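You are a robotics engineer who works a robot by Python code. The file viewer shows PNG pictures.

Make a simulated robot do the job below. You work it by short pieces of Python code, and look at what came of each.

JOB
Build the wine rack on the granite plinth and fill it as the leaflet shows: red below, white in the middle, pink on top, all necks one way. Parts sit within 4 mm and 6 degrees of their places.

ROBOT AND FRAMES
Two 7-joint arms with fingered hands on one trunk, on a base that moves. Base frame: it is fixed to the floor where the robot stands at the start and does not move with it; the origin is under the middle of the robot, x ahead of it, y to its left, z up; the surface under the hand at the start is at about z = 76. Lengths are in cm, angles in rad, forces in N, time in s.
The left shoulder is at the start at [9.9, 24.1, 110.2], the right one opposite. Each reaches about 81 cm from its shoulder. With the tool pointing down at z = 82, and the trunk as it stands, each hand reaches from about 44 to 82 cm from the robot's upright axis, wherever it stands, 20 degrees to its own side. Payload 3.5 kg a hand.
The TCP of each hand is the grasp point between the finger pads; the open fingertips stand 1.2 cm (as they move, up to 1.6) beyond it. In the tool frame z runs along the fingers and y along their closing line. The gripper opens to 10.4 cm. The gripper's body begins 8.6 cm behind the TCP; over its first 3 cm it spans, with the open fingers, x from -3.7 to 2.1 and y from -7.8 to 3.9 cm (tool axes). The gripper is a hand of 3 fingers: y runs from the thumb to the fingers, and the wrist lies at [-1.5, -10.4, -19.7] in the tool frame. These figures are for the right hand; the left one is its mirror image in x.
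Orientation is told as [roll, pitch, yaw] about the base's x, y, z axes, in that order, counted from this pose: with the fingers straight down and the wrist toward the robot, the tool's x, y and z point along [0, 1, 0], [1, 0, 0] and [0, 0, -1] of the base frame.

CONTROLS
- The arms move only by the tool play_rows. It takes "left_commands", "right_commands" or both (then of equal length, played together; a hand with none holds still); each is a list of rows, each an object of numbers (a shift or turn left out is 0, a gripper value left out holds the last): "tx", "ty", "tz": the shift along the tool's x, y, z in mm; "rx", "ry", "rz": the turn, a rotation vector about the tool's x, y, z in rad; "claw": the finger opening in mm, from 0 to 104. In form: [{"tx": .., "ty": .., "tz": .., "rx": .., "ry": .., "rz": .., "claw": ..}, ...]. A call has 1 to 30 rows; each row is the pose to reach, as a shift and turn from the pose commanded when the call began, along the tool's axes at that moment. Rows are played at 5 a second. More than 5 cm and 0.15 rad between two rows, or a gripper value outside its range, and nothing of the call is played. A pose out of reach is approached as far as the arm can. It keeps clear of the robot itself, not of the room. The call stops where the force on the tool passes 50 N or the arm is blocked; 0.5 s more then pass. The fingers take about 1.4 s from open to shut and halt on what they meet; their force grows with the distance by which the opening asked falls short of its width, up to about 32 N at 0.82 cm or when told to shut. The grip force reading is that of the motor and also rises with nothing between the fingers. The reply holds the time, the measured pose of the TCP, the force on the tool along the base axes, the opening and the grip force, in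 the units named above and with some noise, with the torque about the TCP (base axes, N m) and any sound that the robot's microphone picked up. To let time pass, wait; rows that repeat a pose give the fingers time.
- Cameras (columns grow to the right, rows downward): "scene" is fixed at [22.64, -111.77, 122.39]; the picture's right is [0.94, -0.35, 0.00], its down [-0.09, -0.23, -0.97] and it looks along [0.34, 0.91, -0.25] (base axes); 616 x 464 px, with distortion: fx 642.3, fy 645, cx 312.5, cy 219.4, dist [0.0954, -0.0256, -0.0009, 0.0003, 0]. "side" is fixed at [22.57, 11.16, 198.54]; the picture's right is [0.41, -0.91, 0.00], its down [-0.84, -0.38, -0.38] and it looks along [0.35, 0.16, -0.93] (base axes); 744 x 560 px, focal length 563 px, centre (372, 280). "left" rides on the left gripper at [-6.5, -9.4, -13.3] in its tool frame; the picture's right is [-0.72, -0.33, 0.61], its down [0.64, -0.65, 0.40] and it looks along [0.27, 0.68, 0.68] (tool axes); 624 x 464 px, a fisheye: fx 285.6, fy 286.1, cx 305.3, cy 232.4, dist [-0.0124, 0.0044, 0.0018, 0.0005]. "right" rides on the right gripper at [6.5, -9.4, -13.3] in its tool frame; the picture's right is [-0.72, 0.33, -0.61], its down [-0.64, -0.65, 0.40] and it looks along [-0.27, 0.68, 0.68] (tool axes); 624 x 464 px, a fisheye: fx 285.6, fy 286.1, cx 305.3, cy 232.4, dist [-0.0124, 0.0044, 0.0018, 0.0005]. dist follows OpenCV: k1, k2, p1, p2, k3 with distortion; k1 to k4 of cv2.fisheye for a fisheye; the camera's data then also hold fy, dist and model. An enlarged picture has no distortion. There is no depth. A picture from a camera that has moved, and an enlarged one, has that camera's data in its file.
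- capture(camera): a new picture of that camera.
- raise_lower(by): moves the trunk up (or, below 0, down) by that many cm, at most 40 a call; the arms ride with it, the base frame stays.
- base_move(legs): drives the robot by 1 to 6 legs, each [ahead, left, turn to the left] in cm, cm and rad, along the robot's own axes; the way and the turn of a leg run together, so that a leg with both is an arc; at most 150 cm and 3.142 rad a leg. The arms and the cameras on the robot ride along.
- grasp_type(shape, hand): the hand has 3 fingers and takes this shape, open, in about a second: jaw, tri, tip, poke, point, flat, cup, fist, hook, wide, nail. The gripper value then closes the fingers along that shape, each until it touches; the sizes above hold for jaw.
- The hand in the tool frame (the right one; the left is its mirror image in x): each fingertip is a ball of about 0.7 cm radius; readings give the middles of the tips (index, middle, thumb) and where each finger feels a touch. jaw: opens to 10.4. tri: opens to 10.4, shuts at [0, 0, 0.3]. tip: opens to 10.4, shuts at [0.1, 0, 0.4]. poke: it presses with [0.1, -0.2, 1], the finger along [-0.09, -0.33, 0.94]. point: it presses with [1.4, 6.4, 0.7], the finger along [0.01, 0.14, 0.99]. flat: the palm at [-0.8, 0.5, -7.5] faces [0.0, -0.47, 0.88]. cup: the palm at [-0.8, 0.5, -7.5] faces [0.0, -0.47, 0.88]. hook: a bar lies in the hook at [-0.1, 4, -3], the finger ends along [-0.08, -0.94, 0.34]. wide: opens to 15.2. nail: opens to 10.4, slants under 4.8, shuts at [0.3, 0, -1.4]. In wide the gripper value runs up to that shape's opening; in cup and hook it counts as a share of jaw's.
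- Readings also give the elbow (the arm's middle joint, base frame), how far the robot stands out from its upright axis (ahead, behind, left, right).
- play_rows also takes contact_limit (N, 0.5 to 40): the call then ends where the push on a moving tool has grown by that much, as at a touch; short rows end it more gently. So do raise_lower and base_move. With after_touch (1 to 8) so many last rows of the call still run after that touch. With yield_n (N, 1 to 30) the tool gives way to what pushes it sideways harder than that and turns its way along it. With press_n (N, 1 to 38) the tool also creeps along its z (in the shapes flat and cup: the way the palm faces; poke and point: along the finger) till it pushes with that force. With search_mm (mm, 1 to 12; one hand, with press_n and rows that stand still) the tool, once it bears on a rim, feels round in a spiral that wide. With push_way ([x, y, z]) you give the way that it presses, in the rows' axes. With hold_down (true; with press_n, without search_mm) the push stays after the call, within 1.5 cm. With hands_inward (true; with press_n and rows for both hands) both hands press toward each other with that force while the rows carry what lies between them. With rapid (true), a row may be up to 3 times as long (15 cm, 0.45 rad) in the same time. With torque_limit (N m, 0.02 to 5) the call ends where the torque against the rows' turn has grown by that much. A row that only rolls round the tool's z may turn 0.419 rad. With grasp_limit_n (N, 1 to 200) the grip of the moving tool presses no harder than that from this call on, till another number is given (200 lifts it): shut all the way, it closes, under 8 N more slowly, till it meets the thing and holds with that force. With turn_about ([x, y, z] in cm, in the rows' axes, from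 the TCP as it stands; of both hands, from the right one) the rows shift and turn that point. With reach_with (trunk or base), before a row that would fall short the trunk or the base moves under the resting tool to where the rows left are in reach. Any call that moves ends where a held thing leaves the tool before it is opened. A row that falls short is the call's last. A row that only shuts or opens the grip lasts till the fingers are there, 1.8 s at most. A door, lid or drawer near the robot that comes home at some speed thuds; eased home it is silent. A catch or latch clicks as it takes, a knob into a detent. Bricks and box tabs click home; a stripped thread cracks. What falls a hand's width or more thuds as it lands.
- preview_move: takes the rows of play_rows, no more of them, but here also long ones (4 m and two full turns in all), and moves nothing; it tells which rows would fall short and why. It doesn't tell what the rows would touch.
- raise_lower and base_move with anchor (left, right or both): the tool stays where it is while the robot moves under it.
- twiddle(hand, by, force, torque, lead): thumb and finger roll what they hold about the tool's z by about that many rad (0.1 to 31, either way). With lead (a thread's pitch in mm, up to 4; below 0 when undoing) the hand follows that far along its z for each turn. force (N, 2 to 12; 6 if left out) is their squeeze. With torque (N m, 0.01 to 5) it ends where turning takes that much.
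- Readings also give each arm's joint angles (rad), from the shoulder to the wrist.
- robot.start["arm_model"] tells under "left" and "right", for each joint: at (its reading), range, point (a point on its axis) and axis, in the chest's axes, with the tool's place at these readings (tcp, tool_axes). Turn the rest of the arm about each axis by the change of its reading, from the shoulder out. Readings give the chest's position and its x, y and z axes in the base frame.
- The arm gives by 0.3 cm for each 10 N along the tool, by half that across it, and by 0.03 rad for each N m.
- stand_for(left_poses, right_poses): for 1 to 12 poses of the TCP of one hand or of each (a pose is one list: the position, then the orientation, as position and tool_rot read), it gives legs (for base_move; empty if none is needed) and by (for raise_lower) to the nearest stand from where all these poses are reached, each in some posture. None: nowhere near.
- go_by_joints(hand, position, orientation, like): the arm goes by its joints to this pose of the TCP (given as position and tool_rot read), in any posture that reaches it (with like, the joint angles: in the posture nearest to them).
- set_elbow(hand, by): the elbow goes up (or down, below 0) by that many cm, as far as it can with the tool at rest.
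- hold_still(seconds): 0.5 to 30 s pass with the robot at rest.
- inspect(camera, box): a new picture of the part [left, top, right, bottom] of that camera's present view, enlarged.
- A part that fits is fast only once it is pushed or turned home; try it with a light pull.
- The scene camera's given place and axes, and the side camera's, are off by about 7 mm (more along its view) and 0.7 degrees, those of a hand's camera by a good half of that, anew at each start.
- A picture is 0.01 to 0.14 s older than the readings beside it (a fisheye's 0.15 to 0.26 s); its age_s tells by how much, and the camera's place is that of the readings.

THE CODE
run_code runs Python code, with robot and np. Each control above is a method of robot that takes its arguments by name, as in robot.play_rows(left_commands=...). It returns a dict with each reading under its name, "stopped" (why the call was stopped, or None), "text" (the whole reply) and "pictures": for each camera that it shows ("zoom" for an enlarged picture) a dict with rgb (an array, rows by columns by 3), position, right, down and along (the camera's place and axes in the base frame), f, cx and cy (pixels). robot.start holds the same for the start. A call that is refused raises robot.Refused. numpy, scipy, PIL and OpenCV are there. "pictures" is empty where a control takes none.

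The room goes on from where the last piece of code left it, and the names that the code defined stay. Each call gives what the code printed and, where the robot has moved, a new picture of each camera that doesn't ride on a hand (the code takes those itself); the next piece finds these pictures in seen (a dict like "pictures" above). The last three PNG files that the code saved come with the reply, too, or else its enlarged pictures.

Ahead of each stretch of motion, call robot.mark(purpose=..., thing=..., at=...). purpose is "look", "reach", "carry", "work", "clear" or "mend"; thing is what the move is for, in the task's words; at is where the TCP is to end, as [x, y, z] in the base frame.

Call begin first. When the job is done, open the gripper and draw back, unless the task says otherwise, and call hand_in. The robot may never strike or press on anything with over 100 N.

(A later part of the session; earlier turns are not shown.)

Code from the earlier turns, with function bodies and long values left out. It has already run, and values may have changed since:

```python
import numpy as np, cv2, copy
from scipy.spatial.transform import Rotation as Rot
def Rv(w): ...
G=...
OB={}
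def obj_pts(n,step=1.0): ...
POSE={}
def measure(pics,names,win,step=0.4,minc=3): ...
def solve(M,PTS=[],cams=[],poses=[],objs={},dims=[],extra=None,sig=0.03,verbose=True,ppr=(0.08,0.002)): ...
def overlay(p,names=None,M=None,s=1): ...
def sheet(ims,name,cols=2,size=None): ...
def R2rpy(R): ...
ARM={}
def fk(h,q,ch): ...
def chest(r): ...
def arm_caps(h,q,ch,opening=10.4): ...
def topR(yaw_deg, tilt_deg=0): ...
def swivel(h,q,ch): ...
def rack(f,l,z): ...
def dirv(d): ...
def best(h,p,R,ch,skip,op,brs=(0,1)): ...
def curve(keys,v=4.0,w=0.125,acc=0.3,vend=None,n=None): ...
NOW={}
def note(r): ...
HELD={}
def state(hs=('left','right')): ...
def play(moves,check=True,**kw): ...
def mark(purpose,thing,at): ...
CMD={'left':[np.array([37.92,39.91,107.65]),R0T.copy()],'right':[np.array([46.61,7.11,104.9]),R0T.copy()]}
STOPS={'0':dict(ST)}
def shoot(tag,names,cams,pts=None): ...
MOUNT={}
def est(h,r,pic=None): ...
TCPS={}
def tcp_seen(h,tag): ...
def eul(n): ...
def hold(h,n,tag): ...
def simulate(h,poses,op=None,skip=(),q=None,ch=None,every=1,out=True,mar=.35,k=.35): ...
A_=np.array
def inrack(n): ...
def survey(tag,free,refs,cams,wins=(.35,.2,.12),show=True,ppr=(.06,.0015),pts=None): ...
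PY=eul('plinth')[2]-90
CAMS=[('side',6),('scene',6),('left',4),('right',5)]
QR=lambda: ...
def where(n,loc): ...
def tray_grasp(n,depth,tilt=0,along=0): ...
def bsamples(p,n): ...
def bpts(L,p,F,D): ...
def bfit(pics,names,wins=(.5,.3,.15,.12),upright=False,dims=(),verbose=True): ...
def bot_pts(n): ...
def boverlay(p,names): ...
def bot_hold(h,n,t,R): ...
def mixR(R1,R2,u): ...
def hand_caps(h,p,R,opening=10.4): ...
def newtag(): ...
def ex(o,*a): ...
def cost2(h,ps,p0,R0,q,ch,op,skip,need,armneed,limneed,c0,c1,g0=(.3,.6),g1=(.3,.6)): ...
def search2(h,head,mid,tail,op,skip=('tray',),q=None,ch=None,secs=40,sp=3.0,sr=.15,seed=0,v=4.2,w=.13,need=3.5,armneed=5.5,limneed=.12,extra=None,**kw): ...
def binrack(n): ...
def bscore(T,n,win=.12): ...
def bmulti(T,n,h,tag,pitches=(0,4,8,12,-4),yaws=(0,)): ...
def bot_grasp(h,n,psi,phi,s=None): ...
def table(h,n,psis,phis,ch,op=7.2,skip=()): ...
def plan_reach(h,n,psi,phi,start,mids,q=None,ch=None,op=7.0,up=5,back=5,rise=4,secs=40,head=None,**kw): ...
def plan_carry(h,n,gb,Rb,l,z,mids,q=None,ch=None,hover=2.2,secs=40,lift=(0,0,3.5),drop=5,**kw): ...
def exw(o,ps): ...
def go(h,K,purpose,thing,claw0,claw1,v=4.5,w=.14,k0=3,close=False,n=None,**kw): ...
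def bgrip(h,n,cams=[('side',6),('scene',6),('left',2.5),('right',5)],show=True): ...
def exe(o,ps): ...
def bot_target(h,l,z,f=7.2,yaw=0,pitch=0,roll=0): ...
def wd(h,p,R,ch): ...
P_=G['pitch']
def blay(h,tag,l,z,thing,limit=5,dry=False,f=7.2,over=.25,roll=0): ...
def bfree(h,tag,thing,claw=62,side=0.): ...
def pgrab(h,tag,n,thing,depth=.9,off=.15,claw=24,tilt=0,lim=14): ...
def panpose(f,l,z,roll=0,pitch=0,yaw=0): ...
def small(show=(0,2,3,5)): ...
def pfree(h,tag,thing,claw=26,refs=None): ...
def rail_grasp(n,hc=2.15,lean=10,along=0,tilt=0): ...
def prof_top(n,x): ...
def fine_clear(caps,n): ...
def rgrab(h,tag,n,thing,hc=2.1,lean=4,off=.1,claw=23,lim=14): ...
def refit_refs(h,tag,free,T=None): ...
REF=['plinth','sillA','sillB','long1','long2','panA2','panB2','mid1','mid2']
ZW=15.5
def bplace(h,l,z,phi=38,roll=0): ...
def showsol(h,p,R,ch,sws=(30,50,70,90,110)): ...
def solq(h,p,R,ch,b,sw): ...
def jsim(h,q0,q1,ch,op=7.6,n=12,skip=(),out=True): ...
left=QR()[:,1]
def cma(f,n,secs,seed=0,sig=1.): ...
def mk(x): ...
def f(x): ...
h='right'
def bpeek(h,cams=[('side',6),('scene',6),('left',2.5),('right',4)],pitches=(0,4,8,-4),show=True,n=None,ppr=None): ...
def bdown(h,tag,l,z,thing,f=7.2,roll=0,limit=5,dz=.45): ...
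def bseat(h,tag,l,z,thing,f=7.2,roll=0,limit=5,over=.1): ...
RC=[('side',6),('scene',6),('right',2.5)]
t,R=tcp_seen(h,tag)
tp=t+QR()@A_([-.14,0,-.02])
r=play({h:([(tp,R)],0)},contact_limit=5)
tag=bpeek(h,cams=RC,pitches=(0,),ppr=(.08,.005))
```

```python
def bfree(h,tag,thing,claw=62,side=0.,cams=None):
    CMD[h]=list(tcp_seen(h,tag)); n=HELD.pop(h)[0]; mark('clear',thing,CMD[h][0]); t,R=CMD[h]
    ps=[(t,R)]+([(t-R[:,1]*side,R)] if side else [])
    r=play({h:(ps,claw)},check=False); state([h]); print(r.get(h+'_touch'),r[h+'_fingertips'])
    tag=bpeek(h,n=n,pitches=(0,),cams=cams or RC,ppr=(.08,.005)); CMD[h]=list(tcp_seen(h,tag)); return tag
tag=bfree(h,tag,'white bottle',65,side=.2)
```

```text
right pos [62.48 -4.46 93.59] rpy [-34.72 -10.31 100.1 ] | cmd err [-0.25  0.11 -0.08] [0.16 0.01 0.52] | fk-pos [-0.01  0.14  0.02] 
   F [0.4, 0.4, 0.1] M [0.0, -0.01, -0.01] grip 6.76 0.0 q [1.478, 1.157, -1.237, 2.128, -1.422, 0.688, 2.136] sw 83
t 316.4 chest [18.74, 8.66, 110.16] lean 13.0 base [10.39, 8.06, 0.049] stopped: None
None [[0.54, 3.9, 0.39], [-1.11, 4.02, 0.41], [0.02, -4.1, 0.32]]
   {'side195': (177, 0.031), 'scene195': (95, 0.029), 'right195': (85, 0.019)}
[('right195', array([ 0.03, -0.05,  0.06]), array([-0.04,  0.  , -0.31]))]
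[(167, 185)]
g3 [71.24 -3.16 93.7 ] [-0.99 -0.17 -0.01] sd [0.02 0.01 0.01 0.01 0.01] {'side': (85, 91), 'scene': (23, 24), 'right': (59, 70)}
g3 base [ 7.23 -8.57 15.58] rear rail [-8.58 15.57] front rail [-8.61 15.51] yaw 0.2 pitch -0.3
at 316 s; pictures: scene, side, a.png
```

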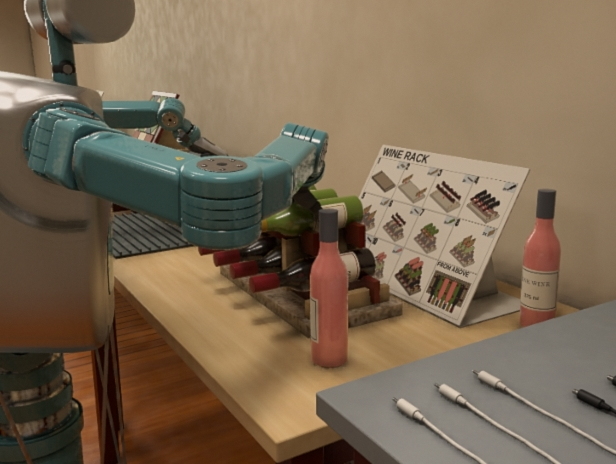

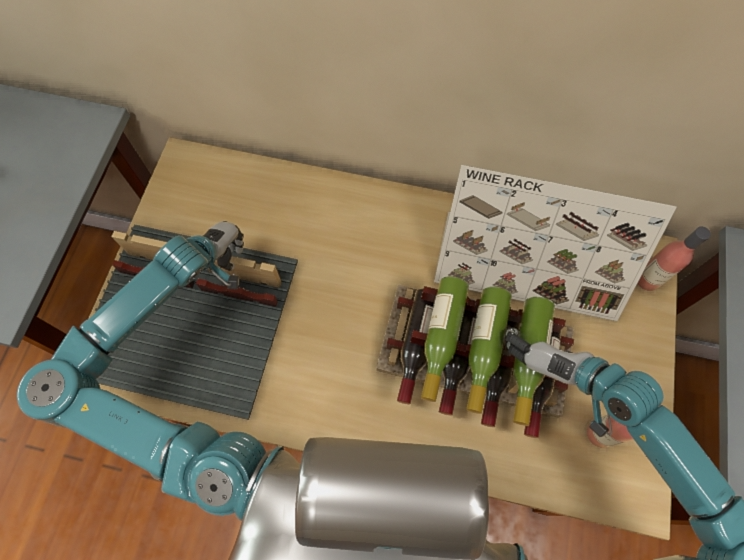

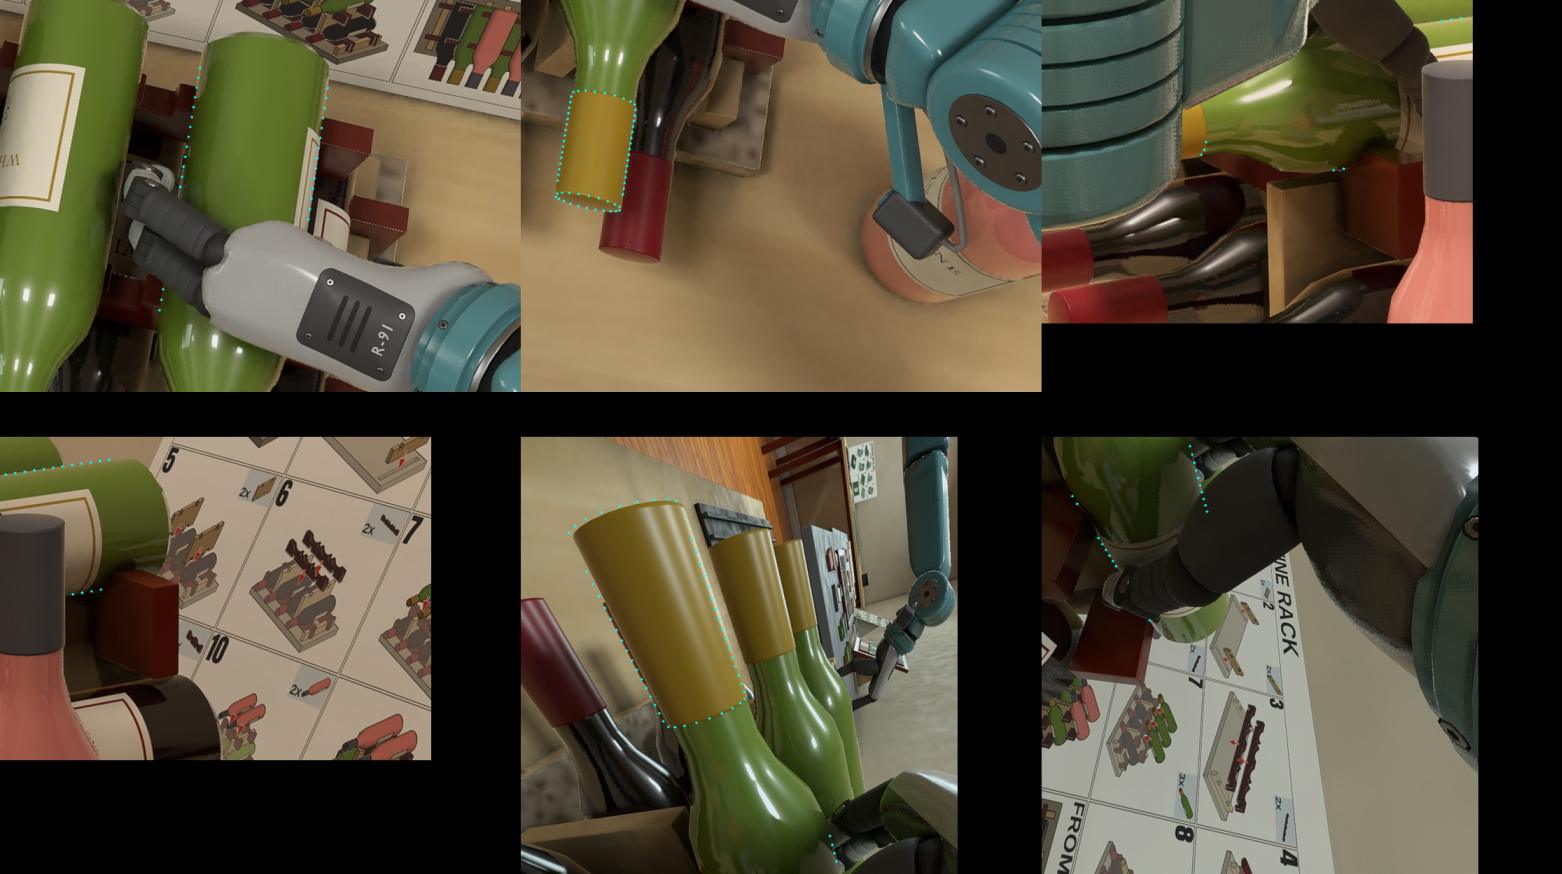

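```python
h='right'; ch=chest(NOW); t,R=CMD[h]; qn=np.array(NOW[h+'_joint angles'])
lift=curve([(t,R),(t+[0,0,4],R),(t+[0,0,9]-left*1.5,R)],v=3.5)
ql=simulate(h,lift,6.7); 
SC=A_([22.64,-111.77,122.39]); SD=A_([22.57,11.16,198.54])
TG=np.array([rack(f,l,z) for f in(-6,-3,0,3,6) for l in(-4.3,4.3) for z in(14,19,23)])
def occl(caps,C,P=TG):
    S=np.linspace(0.02,.97,40)[:,None,None]*(P-C)[None]+C; o=np.zeros(len(P))
    for a,b,r in caps:
        d=b-a; u=np.clip(((S-a)@d)/(d@d+1e-9),0,1); dist=np.linalg.norm(S-a-u[...,None]*d,axis=2).min(0)-r; o=np.maximum(o,np.clip(.5-dist/3,0,1))
    return o.mean()
gp1,Rp1=bot_grasp(h,'p1',75,38)
qw=A_([1.5,1.2,-.6,2.05,1.7,-1.55,.3])
def fw(x,out=False):
    q1=qw+.2*x; t1,R1,*_=fk(h,q1,ch); caps=arm_caps(h,q1,ch,7.0); W=jsim(h,ql,q1,ch,op=6.7,out=out,n=12)
    cam=t1+R1@MOUNT[h][0]; Rc=R1@MOUNT[h][1]; v=rack(0,0,19)-cam; dist=np.linalg.norm(v); ang=np.degrees(np.arccos(v@Rc[:,2]/dist))
    mar=np.minimum(q1-ARM[h]['rng'][:,0],ARM[h]['rng'][:,1]-q1).min()
    oc=(occl(caps,SC),occl(caps,SD),occl(caps[5:-1] if False else [c for c in caps if np.linalg.norm(c[0]-cam)>c[2]+1.5 and np.linalg.norm(c[1]-cam)>c[2]+1.5],cam))
    far=np.linalg.norm(t1-gp1); rot=np.linalg.norm(Rot.from_matrix(R1@Rp1.T).as_rotvec()); ymax=max(max(c[0][1],c[1][1])+c[2] for c in caps[3:])
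    c=.15*np.abs(q1-ql).sum()+2*max(0,7-W[1])+2*max(0,7-W[0])+1.5*max(0,W[2]-16.5)+10*max(0,.35-mar)+4*oc[0]+6*oc[1]+6*oc[2]+.08*max(0,ang-35)+.03*far+.6*rot+.5*max(0,ymax+15)+.05*max(0,dist-36)
    if out: print(np.round(q1,2),np.round(t1,1),np.round(np.degrees(R2rpy(R1))),'W',W,'occl',np.round(oc,2),'ang %.0f dist %.0f far %.0f rot %.2f mar %.2f ymax %.0f sw %.0f'%(ang,dist,far,rot,mar,ymax,swivel(h,q1,ch)),cam)
    return c
x=cma(fw,7,60); fw(x,True); qw1=qw+.2*x
```

```text
1 [62.6 -4.5 94.2] sw 82 [ 1.49  1.16 -1.23  2.13 -1.42  0.7   2.14] (5.0, 'p1') (0.1, 'g3') 
2 [62.6 -4.6 95.5] sw 81 [ 1.52  1.16 -1.21  2.13 -1.39  0.73  2.16] (6.1, 'p1') (0.2, 'g3') 
3 [62.6 -4.8 97.7] sw 80 [ 1.56  1.16 -1.19  2.12 -1.35  0.78  2.17] (7.8, 'p1') (1.4, 'g3') 
4 [62.7 -5.2 99.9] sw 78 [ 1.6   1.16 -1.16  2.1  -1.31  0.83  2.17] (9.4, 'p1') (3.2, 'g3') 
5 [ 62.8  -5.6 101.4] sw 77 [ 1.63  1.16 -1.14  2.09 -1.28  0.86  2.17] (10.5, 'p1') (4.6, 'g3') 
6 [ 62.8  -5.9 102.3] sw 77 [ 1.65  1.16 -1.13  2.07 -1.26  0.89  2.17] (11.2, 'p1') (5.5, 'g3') 
7 [ 62.8  -6.  102.7] sw 76 [ 1.66  1.16 -1.12  2.07 -1.25  0.9   2.17] (11.5, 'p1') (5.8, 'g3') 
cost 20.0 -> 4.2 in 82 rounds
0.0 [ 62.8  -6.  102.7] [ 0.54  0.24 -0.81] (11.5, 'p1') (5.8, 'g3') dev 0.0
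0.08 [ 61.   -3.7 106.1] [ 0.48  0.44 -0.76] (11.8, 'p1') (7.1, 'g3') dev 4.5
0.17 [ 60.2  -2.6 110.1] [ 0.44  0.6  -0.67] (12.2, 'p1') (10.1, 'g3') dev 8.6
0.25 [ 60.4  -2.6 114.2] [ 0.42  0.71 -0.56] (11.9, 'p1') (13.6, 'g3') dev 12.1
0.33 [ 61.6  -3.8 117.8] [ 0.44  0.78 -0.45] (11.8, 'p1') (14.2, 'p1') dev 14.8
0.42 [ 63.4  -6.  120.3] [ 0.48  0.8  -0.37] (11.8, 'p1') (14.3, 'p1') dev 16.2
0.5 [ 65.5  -8.7 121.4] [ 0.52  0.79 -0.33] (12.0, 'p1') (14.4, 'p1') dev 16.5
0.58 [ 67.5 -11.5 120.9] [ 0.55  0.76 -0.34] (12.3, 'p1') (14.6, 'p1') dev 15.7
0.67 [ 68.7 -14.1 119.1] [ 0.55  0.74 -0.38] (12.8, 'p1') (14.8, 'p1') dev 14.0
0.75 [ 68.9 -16.1 116.3] [ 0.51  0.73 -0.45] (13.5, 'p1') (14.3, 'p1') dev 11.6
0.83 [ 67.8 -17.2 113. ] [ 0.42  0.74 -0.53] (14.3, 'p1') (13.3, 'p1') dev 8.4
0.92 [ 65.3 -17.4 109.8] [ 0.28  0.77 -0.58] (15.1, 'p1') (11.7, 'p1') dev 4.5
1.0 [ 61.6 -16.9 107.4] [ 0.1   0.8  -0.59] (15.9, 'p1') (10.0, 'p1') dev 0.0
[ 1.65  1.58 -1.1   2.14  1.79 -0.81  1.18] [ 61.6 -16.9 107.4] [ 54.   4. -11.] W [ 11.5   5.8  16.5 102.7] occl [0. 0. 0.] ang 35 dist 37 far 25 rot 0.11 mar 0.37 ymax -15 sw 80 [ 52.1  -22.13 121.17]
at 316 s; pictures: none, as the robot has not moved
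```

```python
gp0=gp1.copy(); gp1=gp0-dirv(75)*9+[0,0,14]; qw=qw1.copy()
def fw2(x): 
    q1=qw+.2*x; t1=fk(h,q1,ch)[0]; return fw(x)+.1*np.linalg.norm(t1-gp1)
x=cma(fw2,7,60); fw(x,True); qw2=qw+.2*x
t1,R1,*_=fk(h,qw2,ch)
K,gb,Rb=plan_reach(h,'p1',75,38,(t1,R1),[],q=qw2,secs=0,head=[(t1,R1),(t1*.5+gp1*.5,R1),(gp1,R1)],op=7.8) if False else (None,None,None)
gb,Rb=bot_grasp(h,'p1',75,38); ps=curve([(t1,R1),(gp1,mixR(R1,Rb,.8)),(gb-dirv(75)*5+[0,0,4],Rb),(gb,Rb)],v=4.5,w=.14); simulate(h,ps,7.8,q=qw2); print(simulate.W)
```

```text
cost 6.2 -> 5.9 in 78 rounds
0.0 [ 62.8  -6.  102.7] [ 0.54  0.24 -0.81] (11.5, 'p1') (5.8, 'g3') dev 0.0
0.08 [ 61.   -4.6 106. ] [ 0.48  0.44 -0.76] (12.0, 'p1') (7.2, 'g3') dev 4.1
0.17 [ 60.4  -4.5 110.2] [ 0.45  0.6  -0.66] (11.8, 'p1') (10.3, 'g3') dev 7.9
0.25 [ 61.   -5.8 114.4] [ 0.47  0.7  -0.54] (11.5, 'p1') (12.5, 'p1') dev 11.4
0.33 [ 62.6  -8.4 117.8] [ 0.52  0.73 -0.44] (11.4, 'p1') (13.9, 'p1') dev 14.1
0.42 [ 64.7 -12.2 119.8] [ 0.59  0.72 -0.37] (11.8, 'p1') (14.3, 'p1') dev 15.8
0.5 [ 66.6 -16.4 120.2] [ 0.65  0.67 -0.36] (12.6, 'p1') (14.9, 'p1') dev 16.5
0.58 [ 67.8 -20.7 118.9] [ 0.67  0.62 -0.4 ] (13.7, 'p1') (15.2, 'p1') dev 16.1
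0.67 [ 67.8 -24.2 116.4] [ 0.65  0.59 -0.47] (15.0, 'p1') (14.4, 'p1') dev 14.6
0.75 [ 66.4 -26.5 113.3] [ 0.57  0.6  -0.55] (16.6, 'p1') (11.5, 'p1') dev 12.1
0.83 [ 63.7 -27.3 110.4] [ 0.45  0.65 -0.61] (18.3, 'p1') (8.5, 'p1') dev 8.8
0.92 [ 60.  -26.8 108.4] [ 0.3   0.73 -0.61] (20.1, 'p1') (7.1, 'p1') dev 4.7
1.0 [ 55.5 -25.3 108. ] [ 0.13  0.82 -0.55] (21.6, 'p1') (6.1, 'p1') dev 0.0
[ 1.61  1.94 -1.12  2.12  2.26 -0.79  0.7 ] [ 55.5 -25.3 108. ] [ 57.   4. -12.] W [ 11.4   5.8  16.5 102.7] occl [0.02 0.   0.  ] ang 35 dist 46 far 13 rot 0.12 mar 0.39 ymax -23 sw 85 [ 45.71 -30.9  121.42]
1 [ 55.4 -25.8 107.5] sw 85 [ 1.61  1.95 -1.15  2.11  2.27 -0.78  0.67] (21.6, 'p1') (5.7, 'p1') 
2 [ 55.3 -27.1 106.1] sw 86 [ 1.62  1.97 -1.21  2.1   2.3  -0.77  0.58] (21.6, 'p1') (4.6, 'p1') 
3 [ 55.  -29.1 103.8] sw 89 [ 1.65  2.   -1.31  2.07  2.33 -0.75  0.45] (21.5, 'p1') (3.8, 'p1') 
4 [ 54.8 -31.5 100.6] sw 91 [ 1.68  2.02 -1.45  2.02  2.37 -0.72  0.29] (21.3, 'p1') (4.3, 'p1') 
5 [ 54.7 -33.1  96.7] sw 95 [ 1.72  2.03 -1.6   1.98  2.41 -0.67  0.14] (17.9, 'tableR') (5.7, 'p1') 
6 [ 54.9 -32.6  92.7] sw 98 [ 1.74  2.   -1.75  1.99  2.43 -0.56  0.03] (14.0, 'tableR') (4.3, 'p1') 
7 [ 55.4 -30.7  89.5] sw 102 [ 1.76  1.96 -1.87  2.02  2.44 -0.44 -0.04] (11.3, 'tableR') (2.5, 'p1') 
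8 [ 55.9 -29.   87.2] sw 104 [ 1.77  1.92 -1.96  2.04  2.44 -0.33 -0.08] (9.7, 'tableR') (1.4, 'p1') 
9 [ 56.3 -27.5  85.7] sw 106 [ 1.79  1.88 -2.03  2.06  2.45 -0.25 -0.1 ] (9.1, 'tableR') (1.0, 'p1') 
10 [ 56.5 -26.5  84.9] sw 107 [ 1.8   1.85 -2.07  2.07  2.46 -0.21 -0.12] (9.0, 'tableR') (0.9, 'p1') 
11 [ 56.6 -26.2  84.6] sw 107 [ 1.8   1.84 -2.09  2.07  2.47 -0.19 -0.12] (9.0, 'tableR') (0.9, 'p1') 
{'arm': (9.0, 'tableR'), 'hand': (0.9, 'p1'), 'held': (99, ''), 'short': 0, 'lim': 0.4, 'sw': 108, 'n': 11}
at 316 s; pictures: none, as the robot has not moved
```

```python
mark('clear','white bottle',t1); r=play({h:(lift,65)}); state([h])
q_now=np.array(NOW[h+'_joint angles']); print(jsim(h,q_now,qw2,chest(NOW),op=6.7,out=False))
if r['stopped'] is None:
    try:
        r=robot.go_by_joints(hand='right',position=[float(v) for v in t1],orientation=[float(v) for v in R2rpy(R1)],like=[float(v) for v in qw2])
        note(r); CMD['right']=[t1,R1]; state(['right','left']); ch=chest(NOW)
    except robot.Refused as e: print('refused',e)
```

```text
right pos [ 62.68  -6.   102.49] rpy [-34.72 -10.43 100.1 ] | cmd err [-0.15 -0.04 -0.18] [ 0.09 -0.01  0.38] | fk-pos [0.02 0.13 0.03] 
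   F [0.4, 0.9, -0.4] M [-0.01, -0.02, 0.04] grip 6.76 0.0 q [1.639, 1.154, -1.105, 2.072, -1.251, 0.901, 2.168] sw 76
t 318.2 chest [18.74, 8.67, 110.16] lean 13.0 base [10.39, 8.06, 0.049] stopped: None
[ 11.3   5.7  16.6 102.5]
right pos [ 55.5  -25.24 108.03] rpy [ 56.26   4.13 -11.69] | cmd err [-0.01  0.04  0.02] [-0.24  0.02  0.14] | fk-pos [-0.05 -0.07 -0.01] 
   F [-0.1, 0.2, 0.3] M [-0.04, 0.03, -0.05] grip 6.77 0.1 q [1.609, 1.943, -1.124, 2.121, 2.258, -0.792, 0.7] sw 85
left pos [56.63 58.6  88.53] rpy [ 0.17 -0.11 11.52] | cmd err [-0.11 -0.08  0.09] [ 0.19 -0.08  0.1 ] | fk-pos [ 0.02  0.15 -0.02] 
   F [0.8, 0.1, 0.7] M [0.0, 0.0, 0.04] grip 2.28 0.1 q [2.313, 1.649, -2.105, 1.974, 1.187, -1.005, 0.583] sw 89
t 322.7 chest [18.74, 8.67, 110.14] lean 13.0 base [10.39, 8.06, 0.049] stopped: None
at 323 s; pictures: scene, side
```

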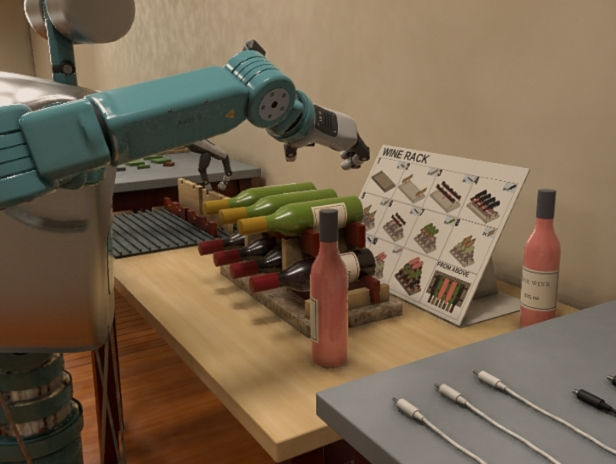

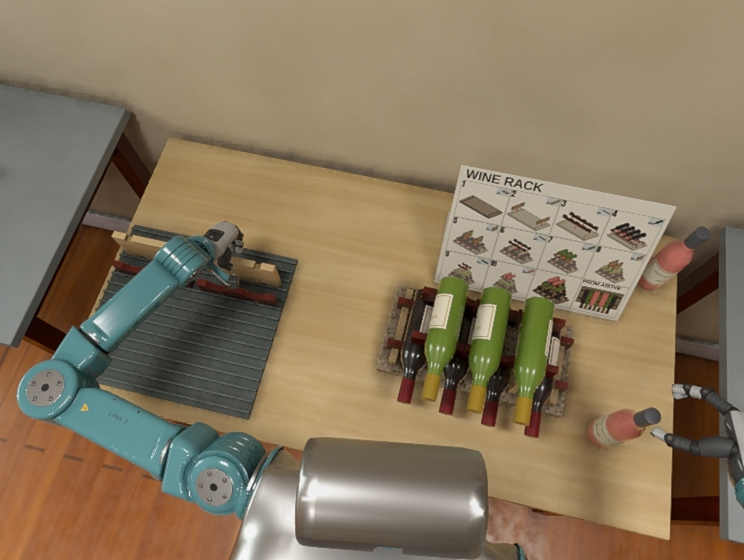

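```python
BIAS={}
def rebase(T,tag):
    for p in T:
        h=p['cam']
        if h in MOUNT:
            p.setdefault('raw',{k:p[k] for k in('position','right','down','along')})
            t,R=est(h,STOPS[tag],p)
            if h in BIAS:
                e=BIAS[h]; o=t+R@MOUNT[h][0]+e[:3]; R=Rv(e[3:])@R; t=o-R@MOUNT[h][0]
            TCPS[h+tag]=(t,R); Rc=R@MOUNT[h][1]
            p.update(position=t+R@MOUNT[h][0],right=Rc[:,0],down=Rc[:,1],along=Rc[:,2],_R=Rc)
print(CAMS)
es=[]
for i in range(3):
    tag=newtag(); T=shoot(tag,REF,[('right',4)]); rebase(T,tag); k='right'+tag
    for win in(.6,.4,.25,.15):
        M=measure(T,REF,win); solve(M,poses=[k],objs={},ppr=(.15,.008),verbose=win<.2)
    print(POSE[k][:3],np.degrees(POSE[k][3:])); es.append(POSE[k].copy())
sheet([overlay(p) for p in T][:6],'a.png',3,size=.8)
```

```text
[('side', 6), ('scene', 6), ('left', 4), ('right', 5)]
   {'right196': (285, 0.022)}
[ 0.14 -0.12 -0.13] [ 0.05 -0.02 -0.46]
   {'right197': (287, 0.021)}
[ 0.14 -0.11 -0.12] [ 0.04 -0.02 -0.45]
   {'right198': (284, 0.021)}
[ 0.14 -0.12 -0.12] [ 0.06 -0.01 -0.46]
at 323 s; pictures: a.png
```

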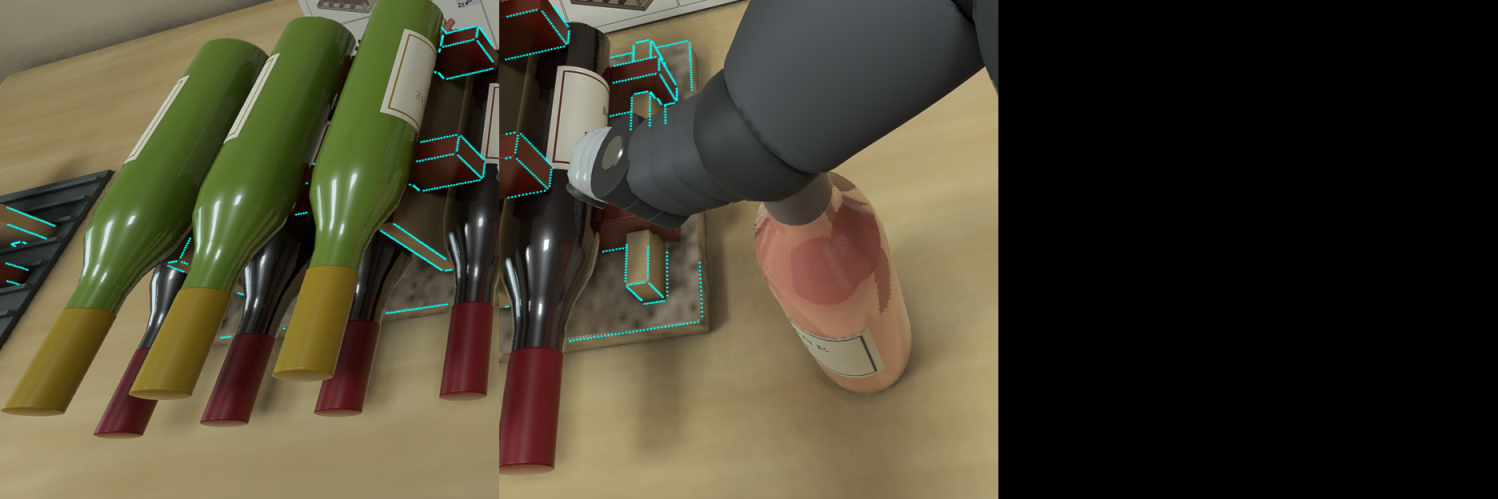

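```python
BIAS['right']=np.mean(es,0)
tag=newtag(); T=shoot(tag,[],[('side',6),('scene',6),('right',4)],pts=np.vstack([bot_pts(n) for n in('g1','g2','g3')]+[obj_pts('mid1'),obj_pts('mid2')])); rebase(T,tag); k='right'+tag
for win in(.25,.15):
    M=measure(T,REF,win); solve(M,poses=[k],objs={},ppr=(.04,.001),verbose=win<.2)
print(POSE[k][:3],np.degrees(POSE[k][3:]))
old={n:inrack(n) for n in('mid1','mid2')}; sv_={n:dict(OB[n]) for n in old}
for win in(.2,.12):
    M=measure(T,REF,win); sd=solve(M,poses=[k],objs={'mid1':range(6),'mid2':range(6)},ppr=(.04,.001),verbose=win<.15)
for n in old: print(n,old[n],'->',inrack(n),[round(sd[('o',n,i)],3) for i in range(3)])
bfit(T,['g1','g2','g3'],wins=(.25,.15,.12))
for n in('g1','g2','g3'): binrack(n)
sheet([boverlay(p,['g1','g2','g3']) for p in T][:9],'a.png',3,size=.7); sheet([overlay(p) for p in T][:9],'b.png',3,size=.7)
```

```text
{'side199': (504, 0.037), 'scene199': (223, 0.026), 'right199': (349, 0.024)}
[-0.    0.   -0.01] [ 0.   -0.   -0.01]
   {'side199': (497, 0.023), 'scene199': (223, 0.018), 'right199': (352, 0.025)}
mid1 (array([ 4.89, -0.1 ,  9.87]), array([-0.51,  0.  , 90.1 ])) -> (array([ 4.84, -0.1 ,  9.88]), array([-0.58,  0.01, 90.03])) [np.float64(0.015), np.float64(0.023), np.float64(0.049)]
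mid2 (array([-4.7 , -0.01,  9.86]), array([-0.34,  0.04, 90.  ])) -> (array([-4.76, -0.05,  9.84]), array([-0.16,  0.06, 90.04])) [np.float64(0.014), np.float64(0.015), np.float64(0.025)]
g1 [68.34 13.59 93.69] [-0.99 -0.16 -0.  ] sd [0.01 0.01 0.01 0.01 0.01] {'side': (157, 167), 'scene': (63, 78), 'right': (127, 161)}
g2 [69.78  5.2  93.69] [-0.99 -0.16  0.  ] sd [0.01 0.01 0.01 0.01 0.01] {'side': (150, 159), 'scene': (62, 80), 'right': (158, 193)}
g3 [71.23 -3.15 93.67] [-0.99 -0.17 -0.  ] sd [0.01 0.01 0.01 0.01 0.01] {'side': (124, 135), 'scene': (78, 93), 'right': (184, 205)}
g1 base [ 7.18  8.42 15.57] rear rail [ 8.43 15.57] front rail [ 8.45 15.55] yaw -0.2 pitch -0.1
g2 base [ 7.19 -0.1  15.57] rear rail [-0.09 15.57] front rail [-0.06 15.57] yaw -0.2 pitch 0.0
g3 base [ 7.22 -8.57 15.55] rear rail [-8.58 15.55] front rail [-8.59 15.53] yaw 0.1 pitch -0.1
at 323 s; pictures: a.png, b.png
```

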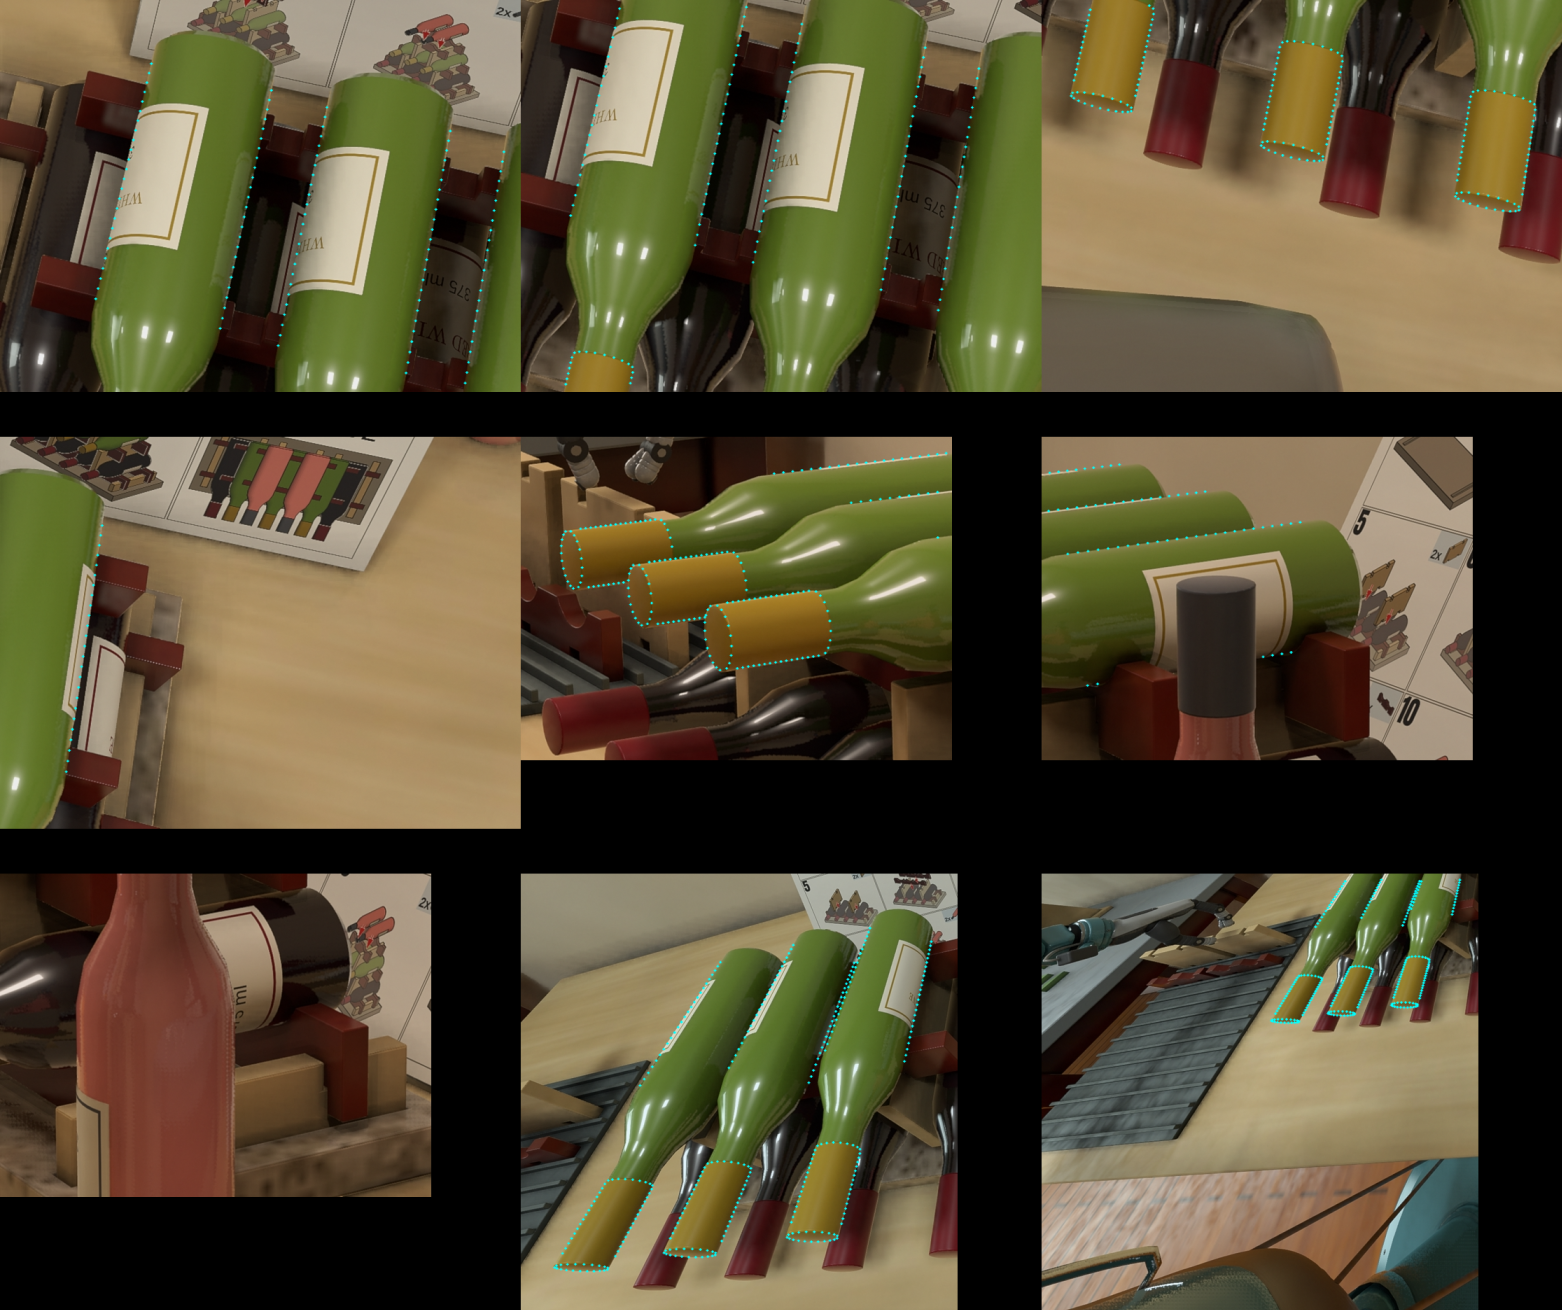

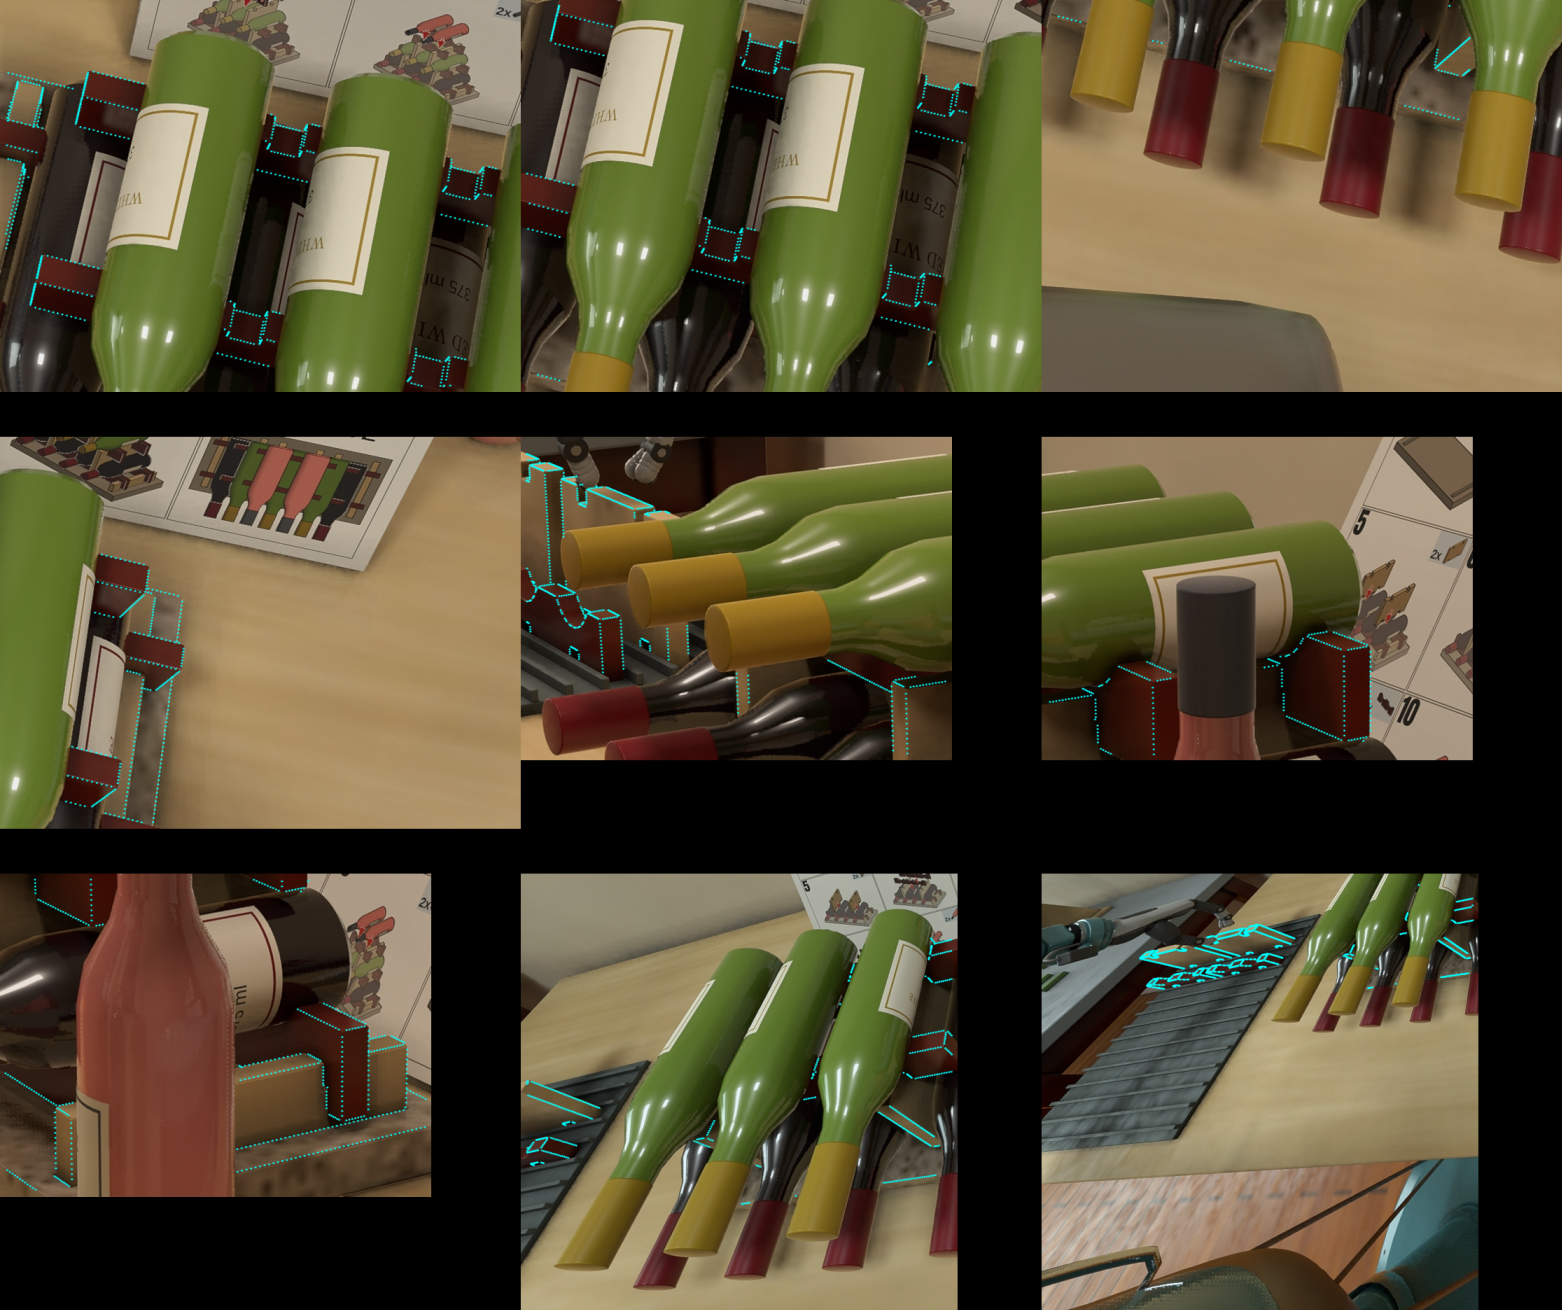

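```python
h='left'; ZW=15.55; print({k:round(float(v),3) for k,v in G.items()})
for n in('mid1','mid2'): print(n,[np.round(where(n,(s,0,G['Hr'])),2) for s in(P_/2,-P_/2)])
tag=newtag(); p0=OB['panA1']['p'].copy(); survey(tag,{'panA1':[0,1,3,5]},['shortA','panB1','shortB'],[('side',6),('scene',6),('left',3)]); print(OB['panA1']['p']-p0,eul('panA1'))
```

```text
{'t': 1.388, 'nw': 1.545, 'pitch': 8.518, 'Lp': 17.004, 'Hs': 4.154, 'ds': 1.209, 'Hp': 9.734, 'dpb': 1.188, 'dpt': 1.249, 'rs': 4.807, 'L4': 37.98, 'L3': 28.489, 'L2': 17.933, 'Hr': 4.129, 'drb': 1.222, 'drt': 1.159, 'ss': 17.041, 'cw': 5.139, 'cd': 1.495, 'PL': 40.029, 'PW': 19.953, 'sw': 1.681, 'sl': 17.183}
mid1 [array([ 4.8 ,  4.16, 14.  ]), array([ 4.8 , -4.36, 14.  ])]
mid2 [array([-4.77,  4.22, 13.96]), array([-4.77, -4.3 , 13.97])]
   {'side200': (138, 0.02), 'scene200': (189, 0.028), 'left200': (362, 0.02)}
[('left200', array([0.01, 0.07, 0.01]), array([ 0.06, -0.01,  0.06]))]
[ 0.   -0.02  0.  ] [  0.13  -0.   101.31]
at 323 s; pictures: a.png
```

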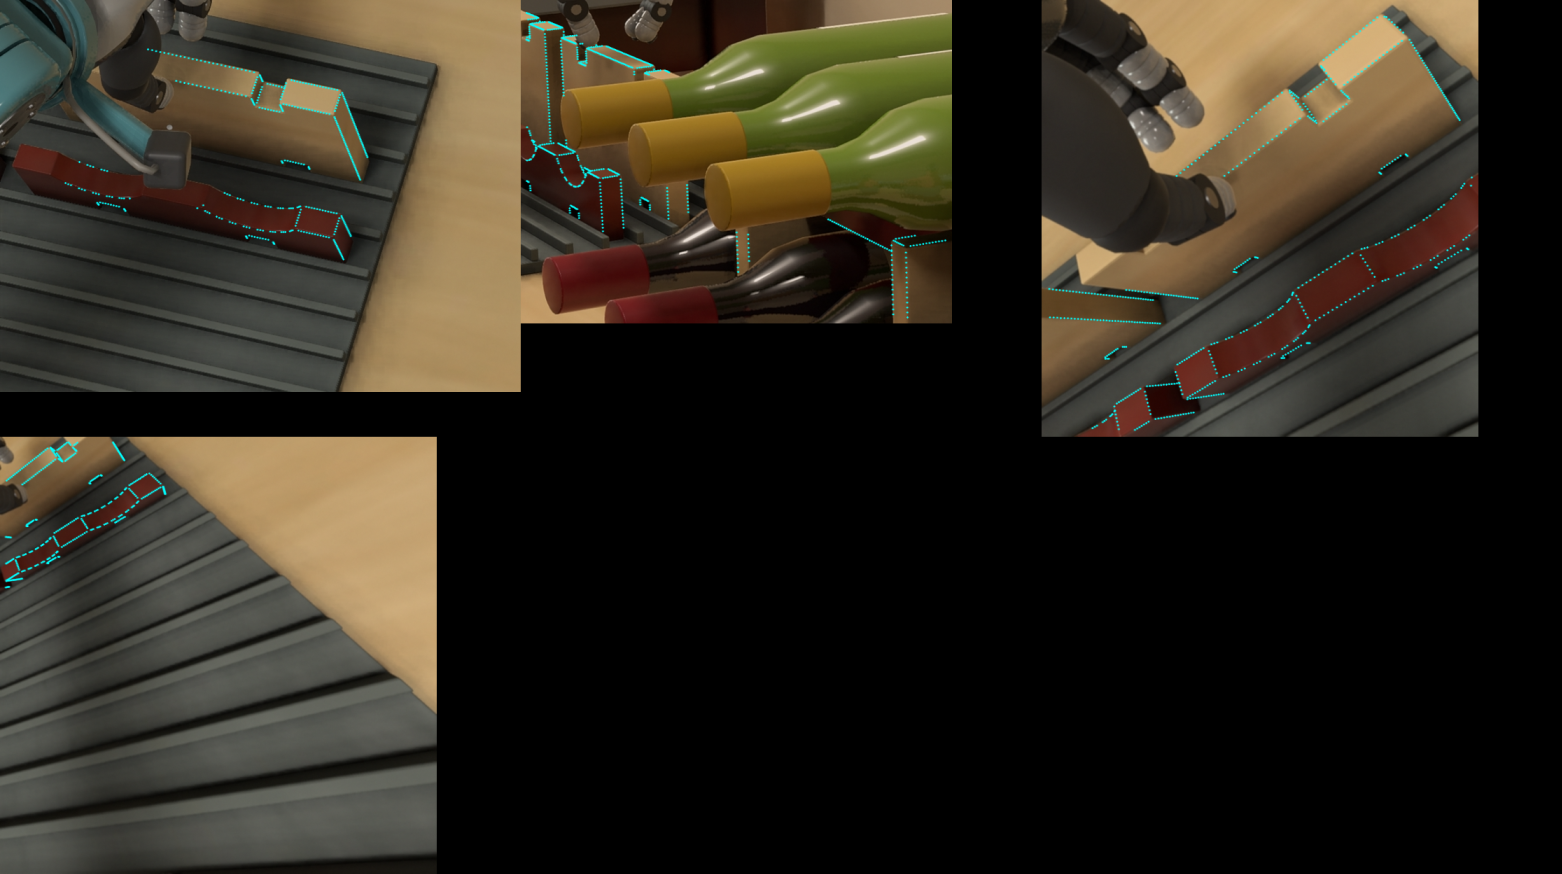

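```python
for l in(-4.33,4.19):
  for tilt in(0,8,-8):
    for z in(20.5,27.5):
        p=rack(0.02,l,z); Rt=topR(PY-90,tilt); print(l,tilt,z,best(h,p,Rt,ch,(),1.4))
showsol(h,rack(0,-4.33,20.5),topR(PY-90,0),ch,(70,90,110,130))
gp,Rg=tray_grasp('panA1',.9,0); print(NOW['left_joint angles'])
```

```text
-4.33 0 20.5 (1.7, np.float64(49.9317025172903), {0: [(20, 135)], 1: [(20, 155)]})
-4.33 0 27.5 (8.2, np.float64(51.60742305389192), {0: [(25, 130)], 1: [(25, 160)]})
-4.33 8 20.5 (1.6, np.float64(47.78735295056164), {0: [(20, 140)], 1: [(20, 50), (110, 160)]})
-4.33 8 27.5 (8.1, np.float64(49.538226546928996), {0: [(25, 140)], 1: [(25, 55), (95, 160)]})
-4.33 -8 20.5 (1.6, np.float64(52.04801897253646), {0: [(20, 125)], 1: [(20, 155)]})
-4.33 -8 27.5 (8.1, np.float64(53.605207825176926), {0: [(25, 125)], 1: [(25, 155)]})
4.19 0 20.5 (1.7, np.float64(45.433685352093214), {0: [(25, 130)], 1: [(25, 150)]})
4.19 0 27.5 (8.2, np.float64(47.26913329712332), {0: [(30, 130)], 1: [(30, 45), (75, 150)]})
4.19 8 20.5 (1.6, np.float64(43.06594885079613), {0: [(25, 140)], 1: [(25, 50), (100, 150)]})
4.19 8 27.5 (8.1, np.float64(45.00089707786609), {0: [(30, 135)], 1: [(30, 45), (90, 155)]})
4.19 -8 20.5 (1.5, np.float64(47.74977620223316), {0: [(25, 125)], 1: [(25, 145)]})
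4.19 -8 27.5 (8.0, np.float64(49.442523746045225), {0: [(30, 125)], 1: [(30, 150)]})
  b 0 sw 70 [ 1.75  0.05 -1.18  1.28  1.56 -1.3  -0.25] mar 0.45
  b 0 sw 90 [ 1.94  0.09 -1.48  1.28  1.85 -1.08 -0.28] mar 0.49
  b 0 sw 110 [ 2.14  0.08 -1.79  1.28  2.19 -0.89 -0.4 ] mar 0.48
  b 0 sw 130 [ 2.33  0.01 -2.08  1.28  2.61 -0.74 -0.61] mar 0.25
  b 1 sw 70 [ 1.75  0.05 -1.18  1.28 -1.58  1.3   2.89] mar 0.11
  b 1 sw 90 [ 1.94  0.09 -1.48  1.28 -1.29  1.08  2.86] mar 0.14
  b 1 sw 110 [ 2.14  0.08 -1.79  1.28 -0.95  0.89  2.75] mar 0.26
  b 1 sw 130 [ 2.33  0.01 -2.08  1.28 -0.53  0.74  2.53] mar 0.41
[2.313, 1.649, -2.105, 1.974, 1.187, -1.005, 0.583]
at 323 s; pictures: none, as the robot has not moved
```

```python
r=pgrab(h,tag,'panA1','panel',off=.1)
tag=newtag(); survey(tag,{'panA1':range(6)},['shortA','panB1','shortB'],[('side',6),('scene',6),('left',3)]); hold(h,'panA1',tag); print(eul('panA1'))
```

```text
left pos [56.89 58.66 85.45] rpy [ 0.17 -0.11 11.06] | cmd err [ 0.12 -0.    0.01] [ 0.19 -0.08 -0.25] | fk-pos [-0.06 -0.07 -0.05] 
   F [0.2, -1.3, -0.1] M [-0.05, 0.02, -0.04] grip 1.2 13.7 q [2.244, 1.63, -2.15, 1.958, 1.133, -0.901, 0.625] sw 93
t 325.3 chest [18.75, 8.67, 110.14] lean 13.0 base [10.39, 8.06, 0.049] stopped: None
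[[-0.63, 0.65, 0.32], [1.09, 0.6, 0.41], [0.0, -0.95, 0.33]] [[-0.61, 1.18, 0.24], [1.09, 1.17, 0.39], [0.04, -1.5, 0.31]]
   {'side201': (132, 0.021), 'scene201': (153, 0.024), 'left201': (487, 0.031)}
[('left201', array([0.05, 0.03, 0.12]), array([0.03, 0.01, 0.06]))]
in hand [ 0.04 -0.13  8.92] [-0.53 -0.16 -0.17]
[ -0.56  -0.04 101.29]
at 325 s; pictures: scene, side, a.png
```

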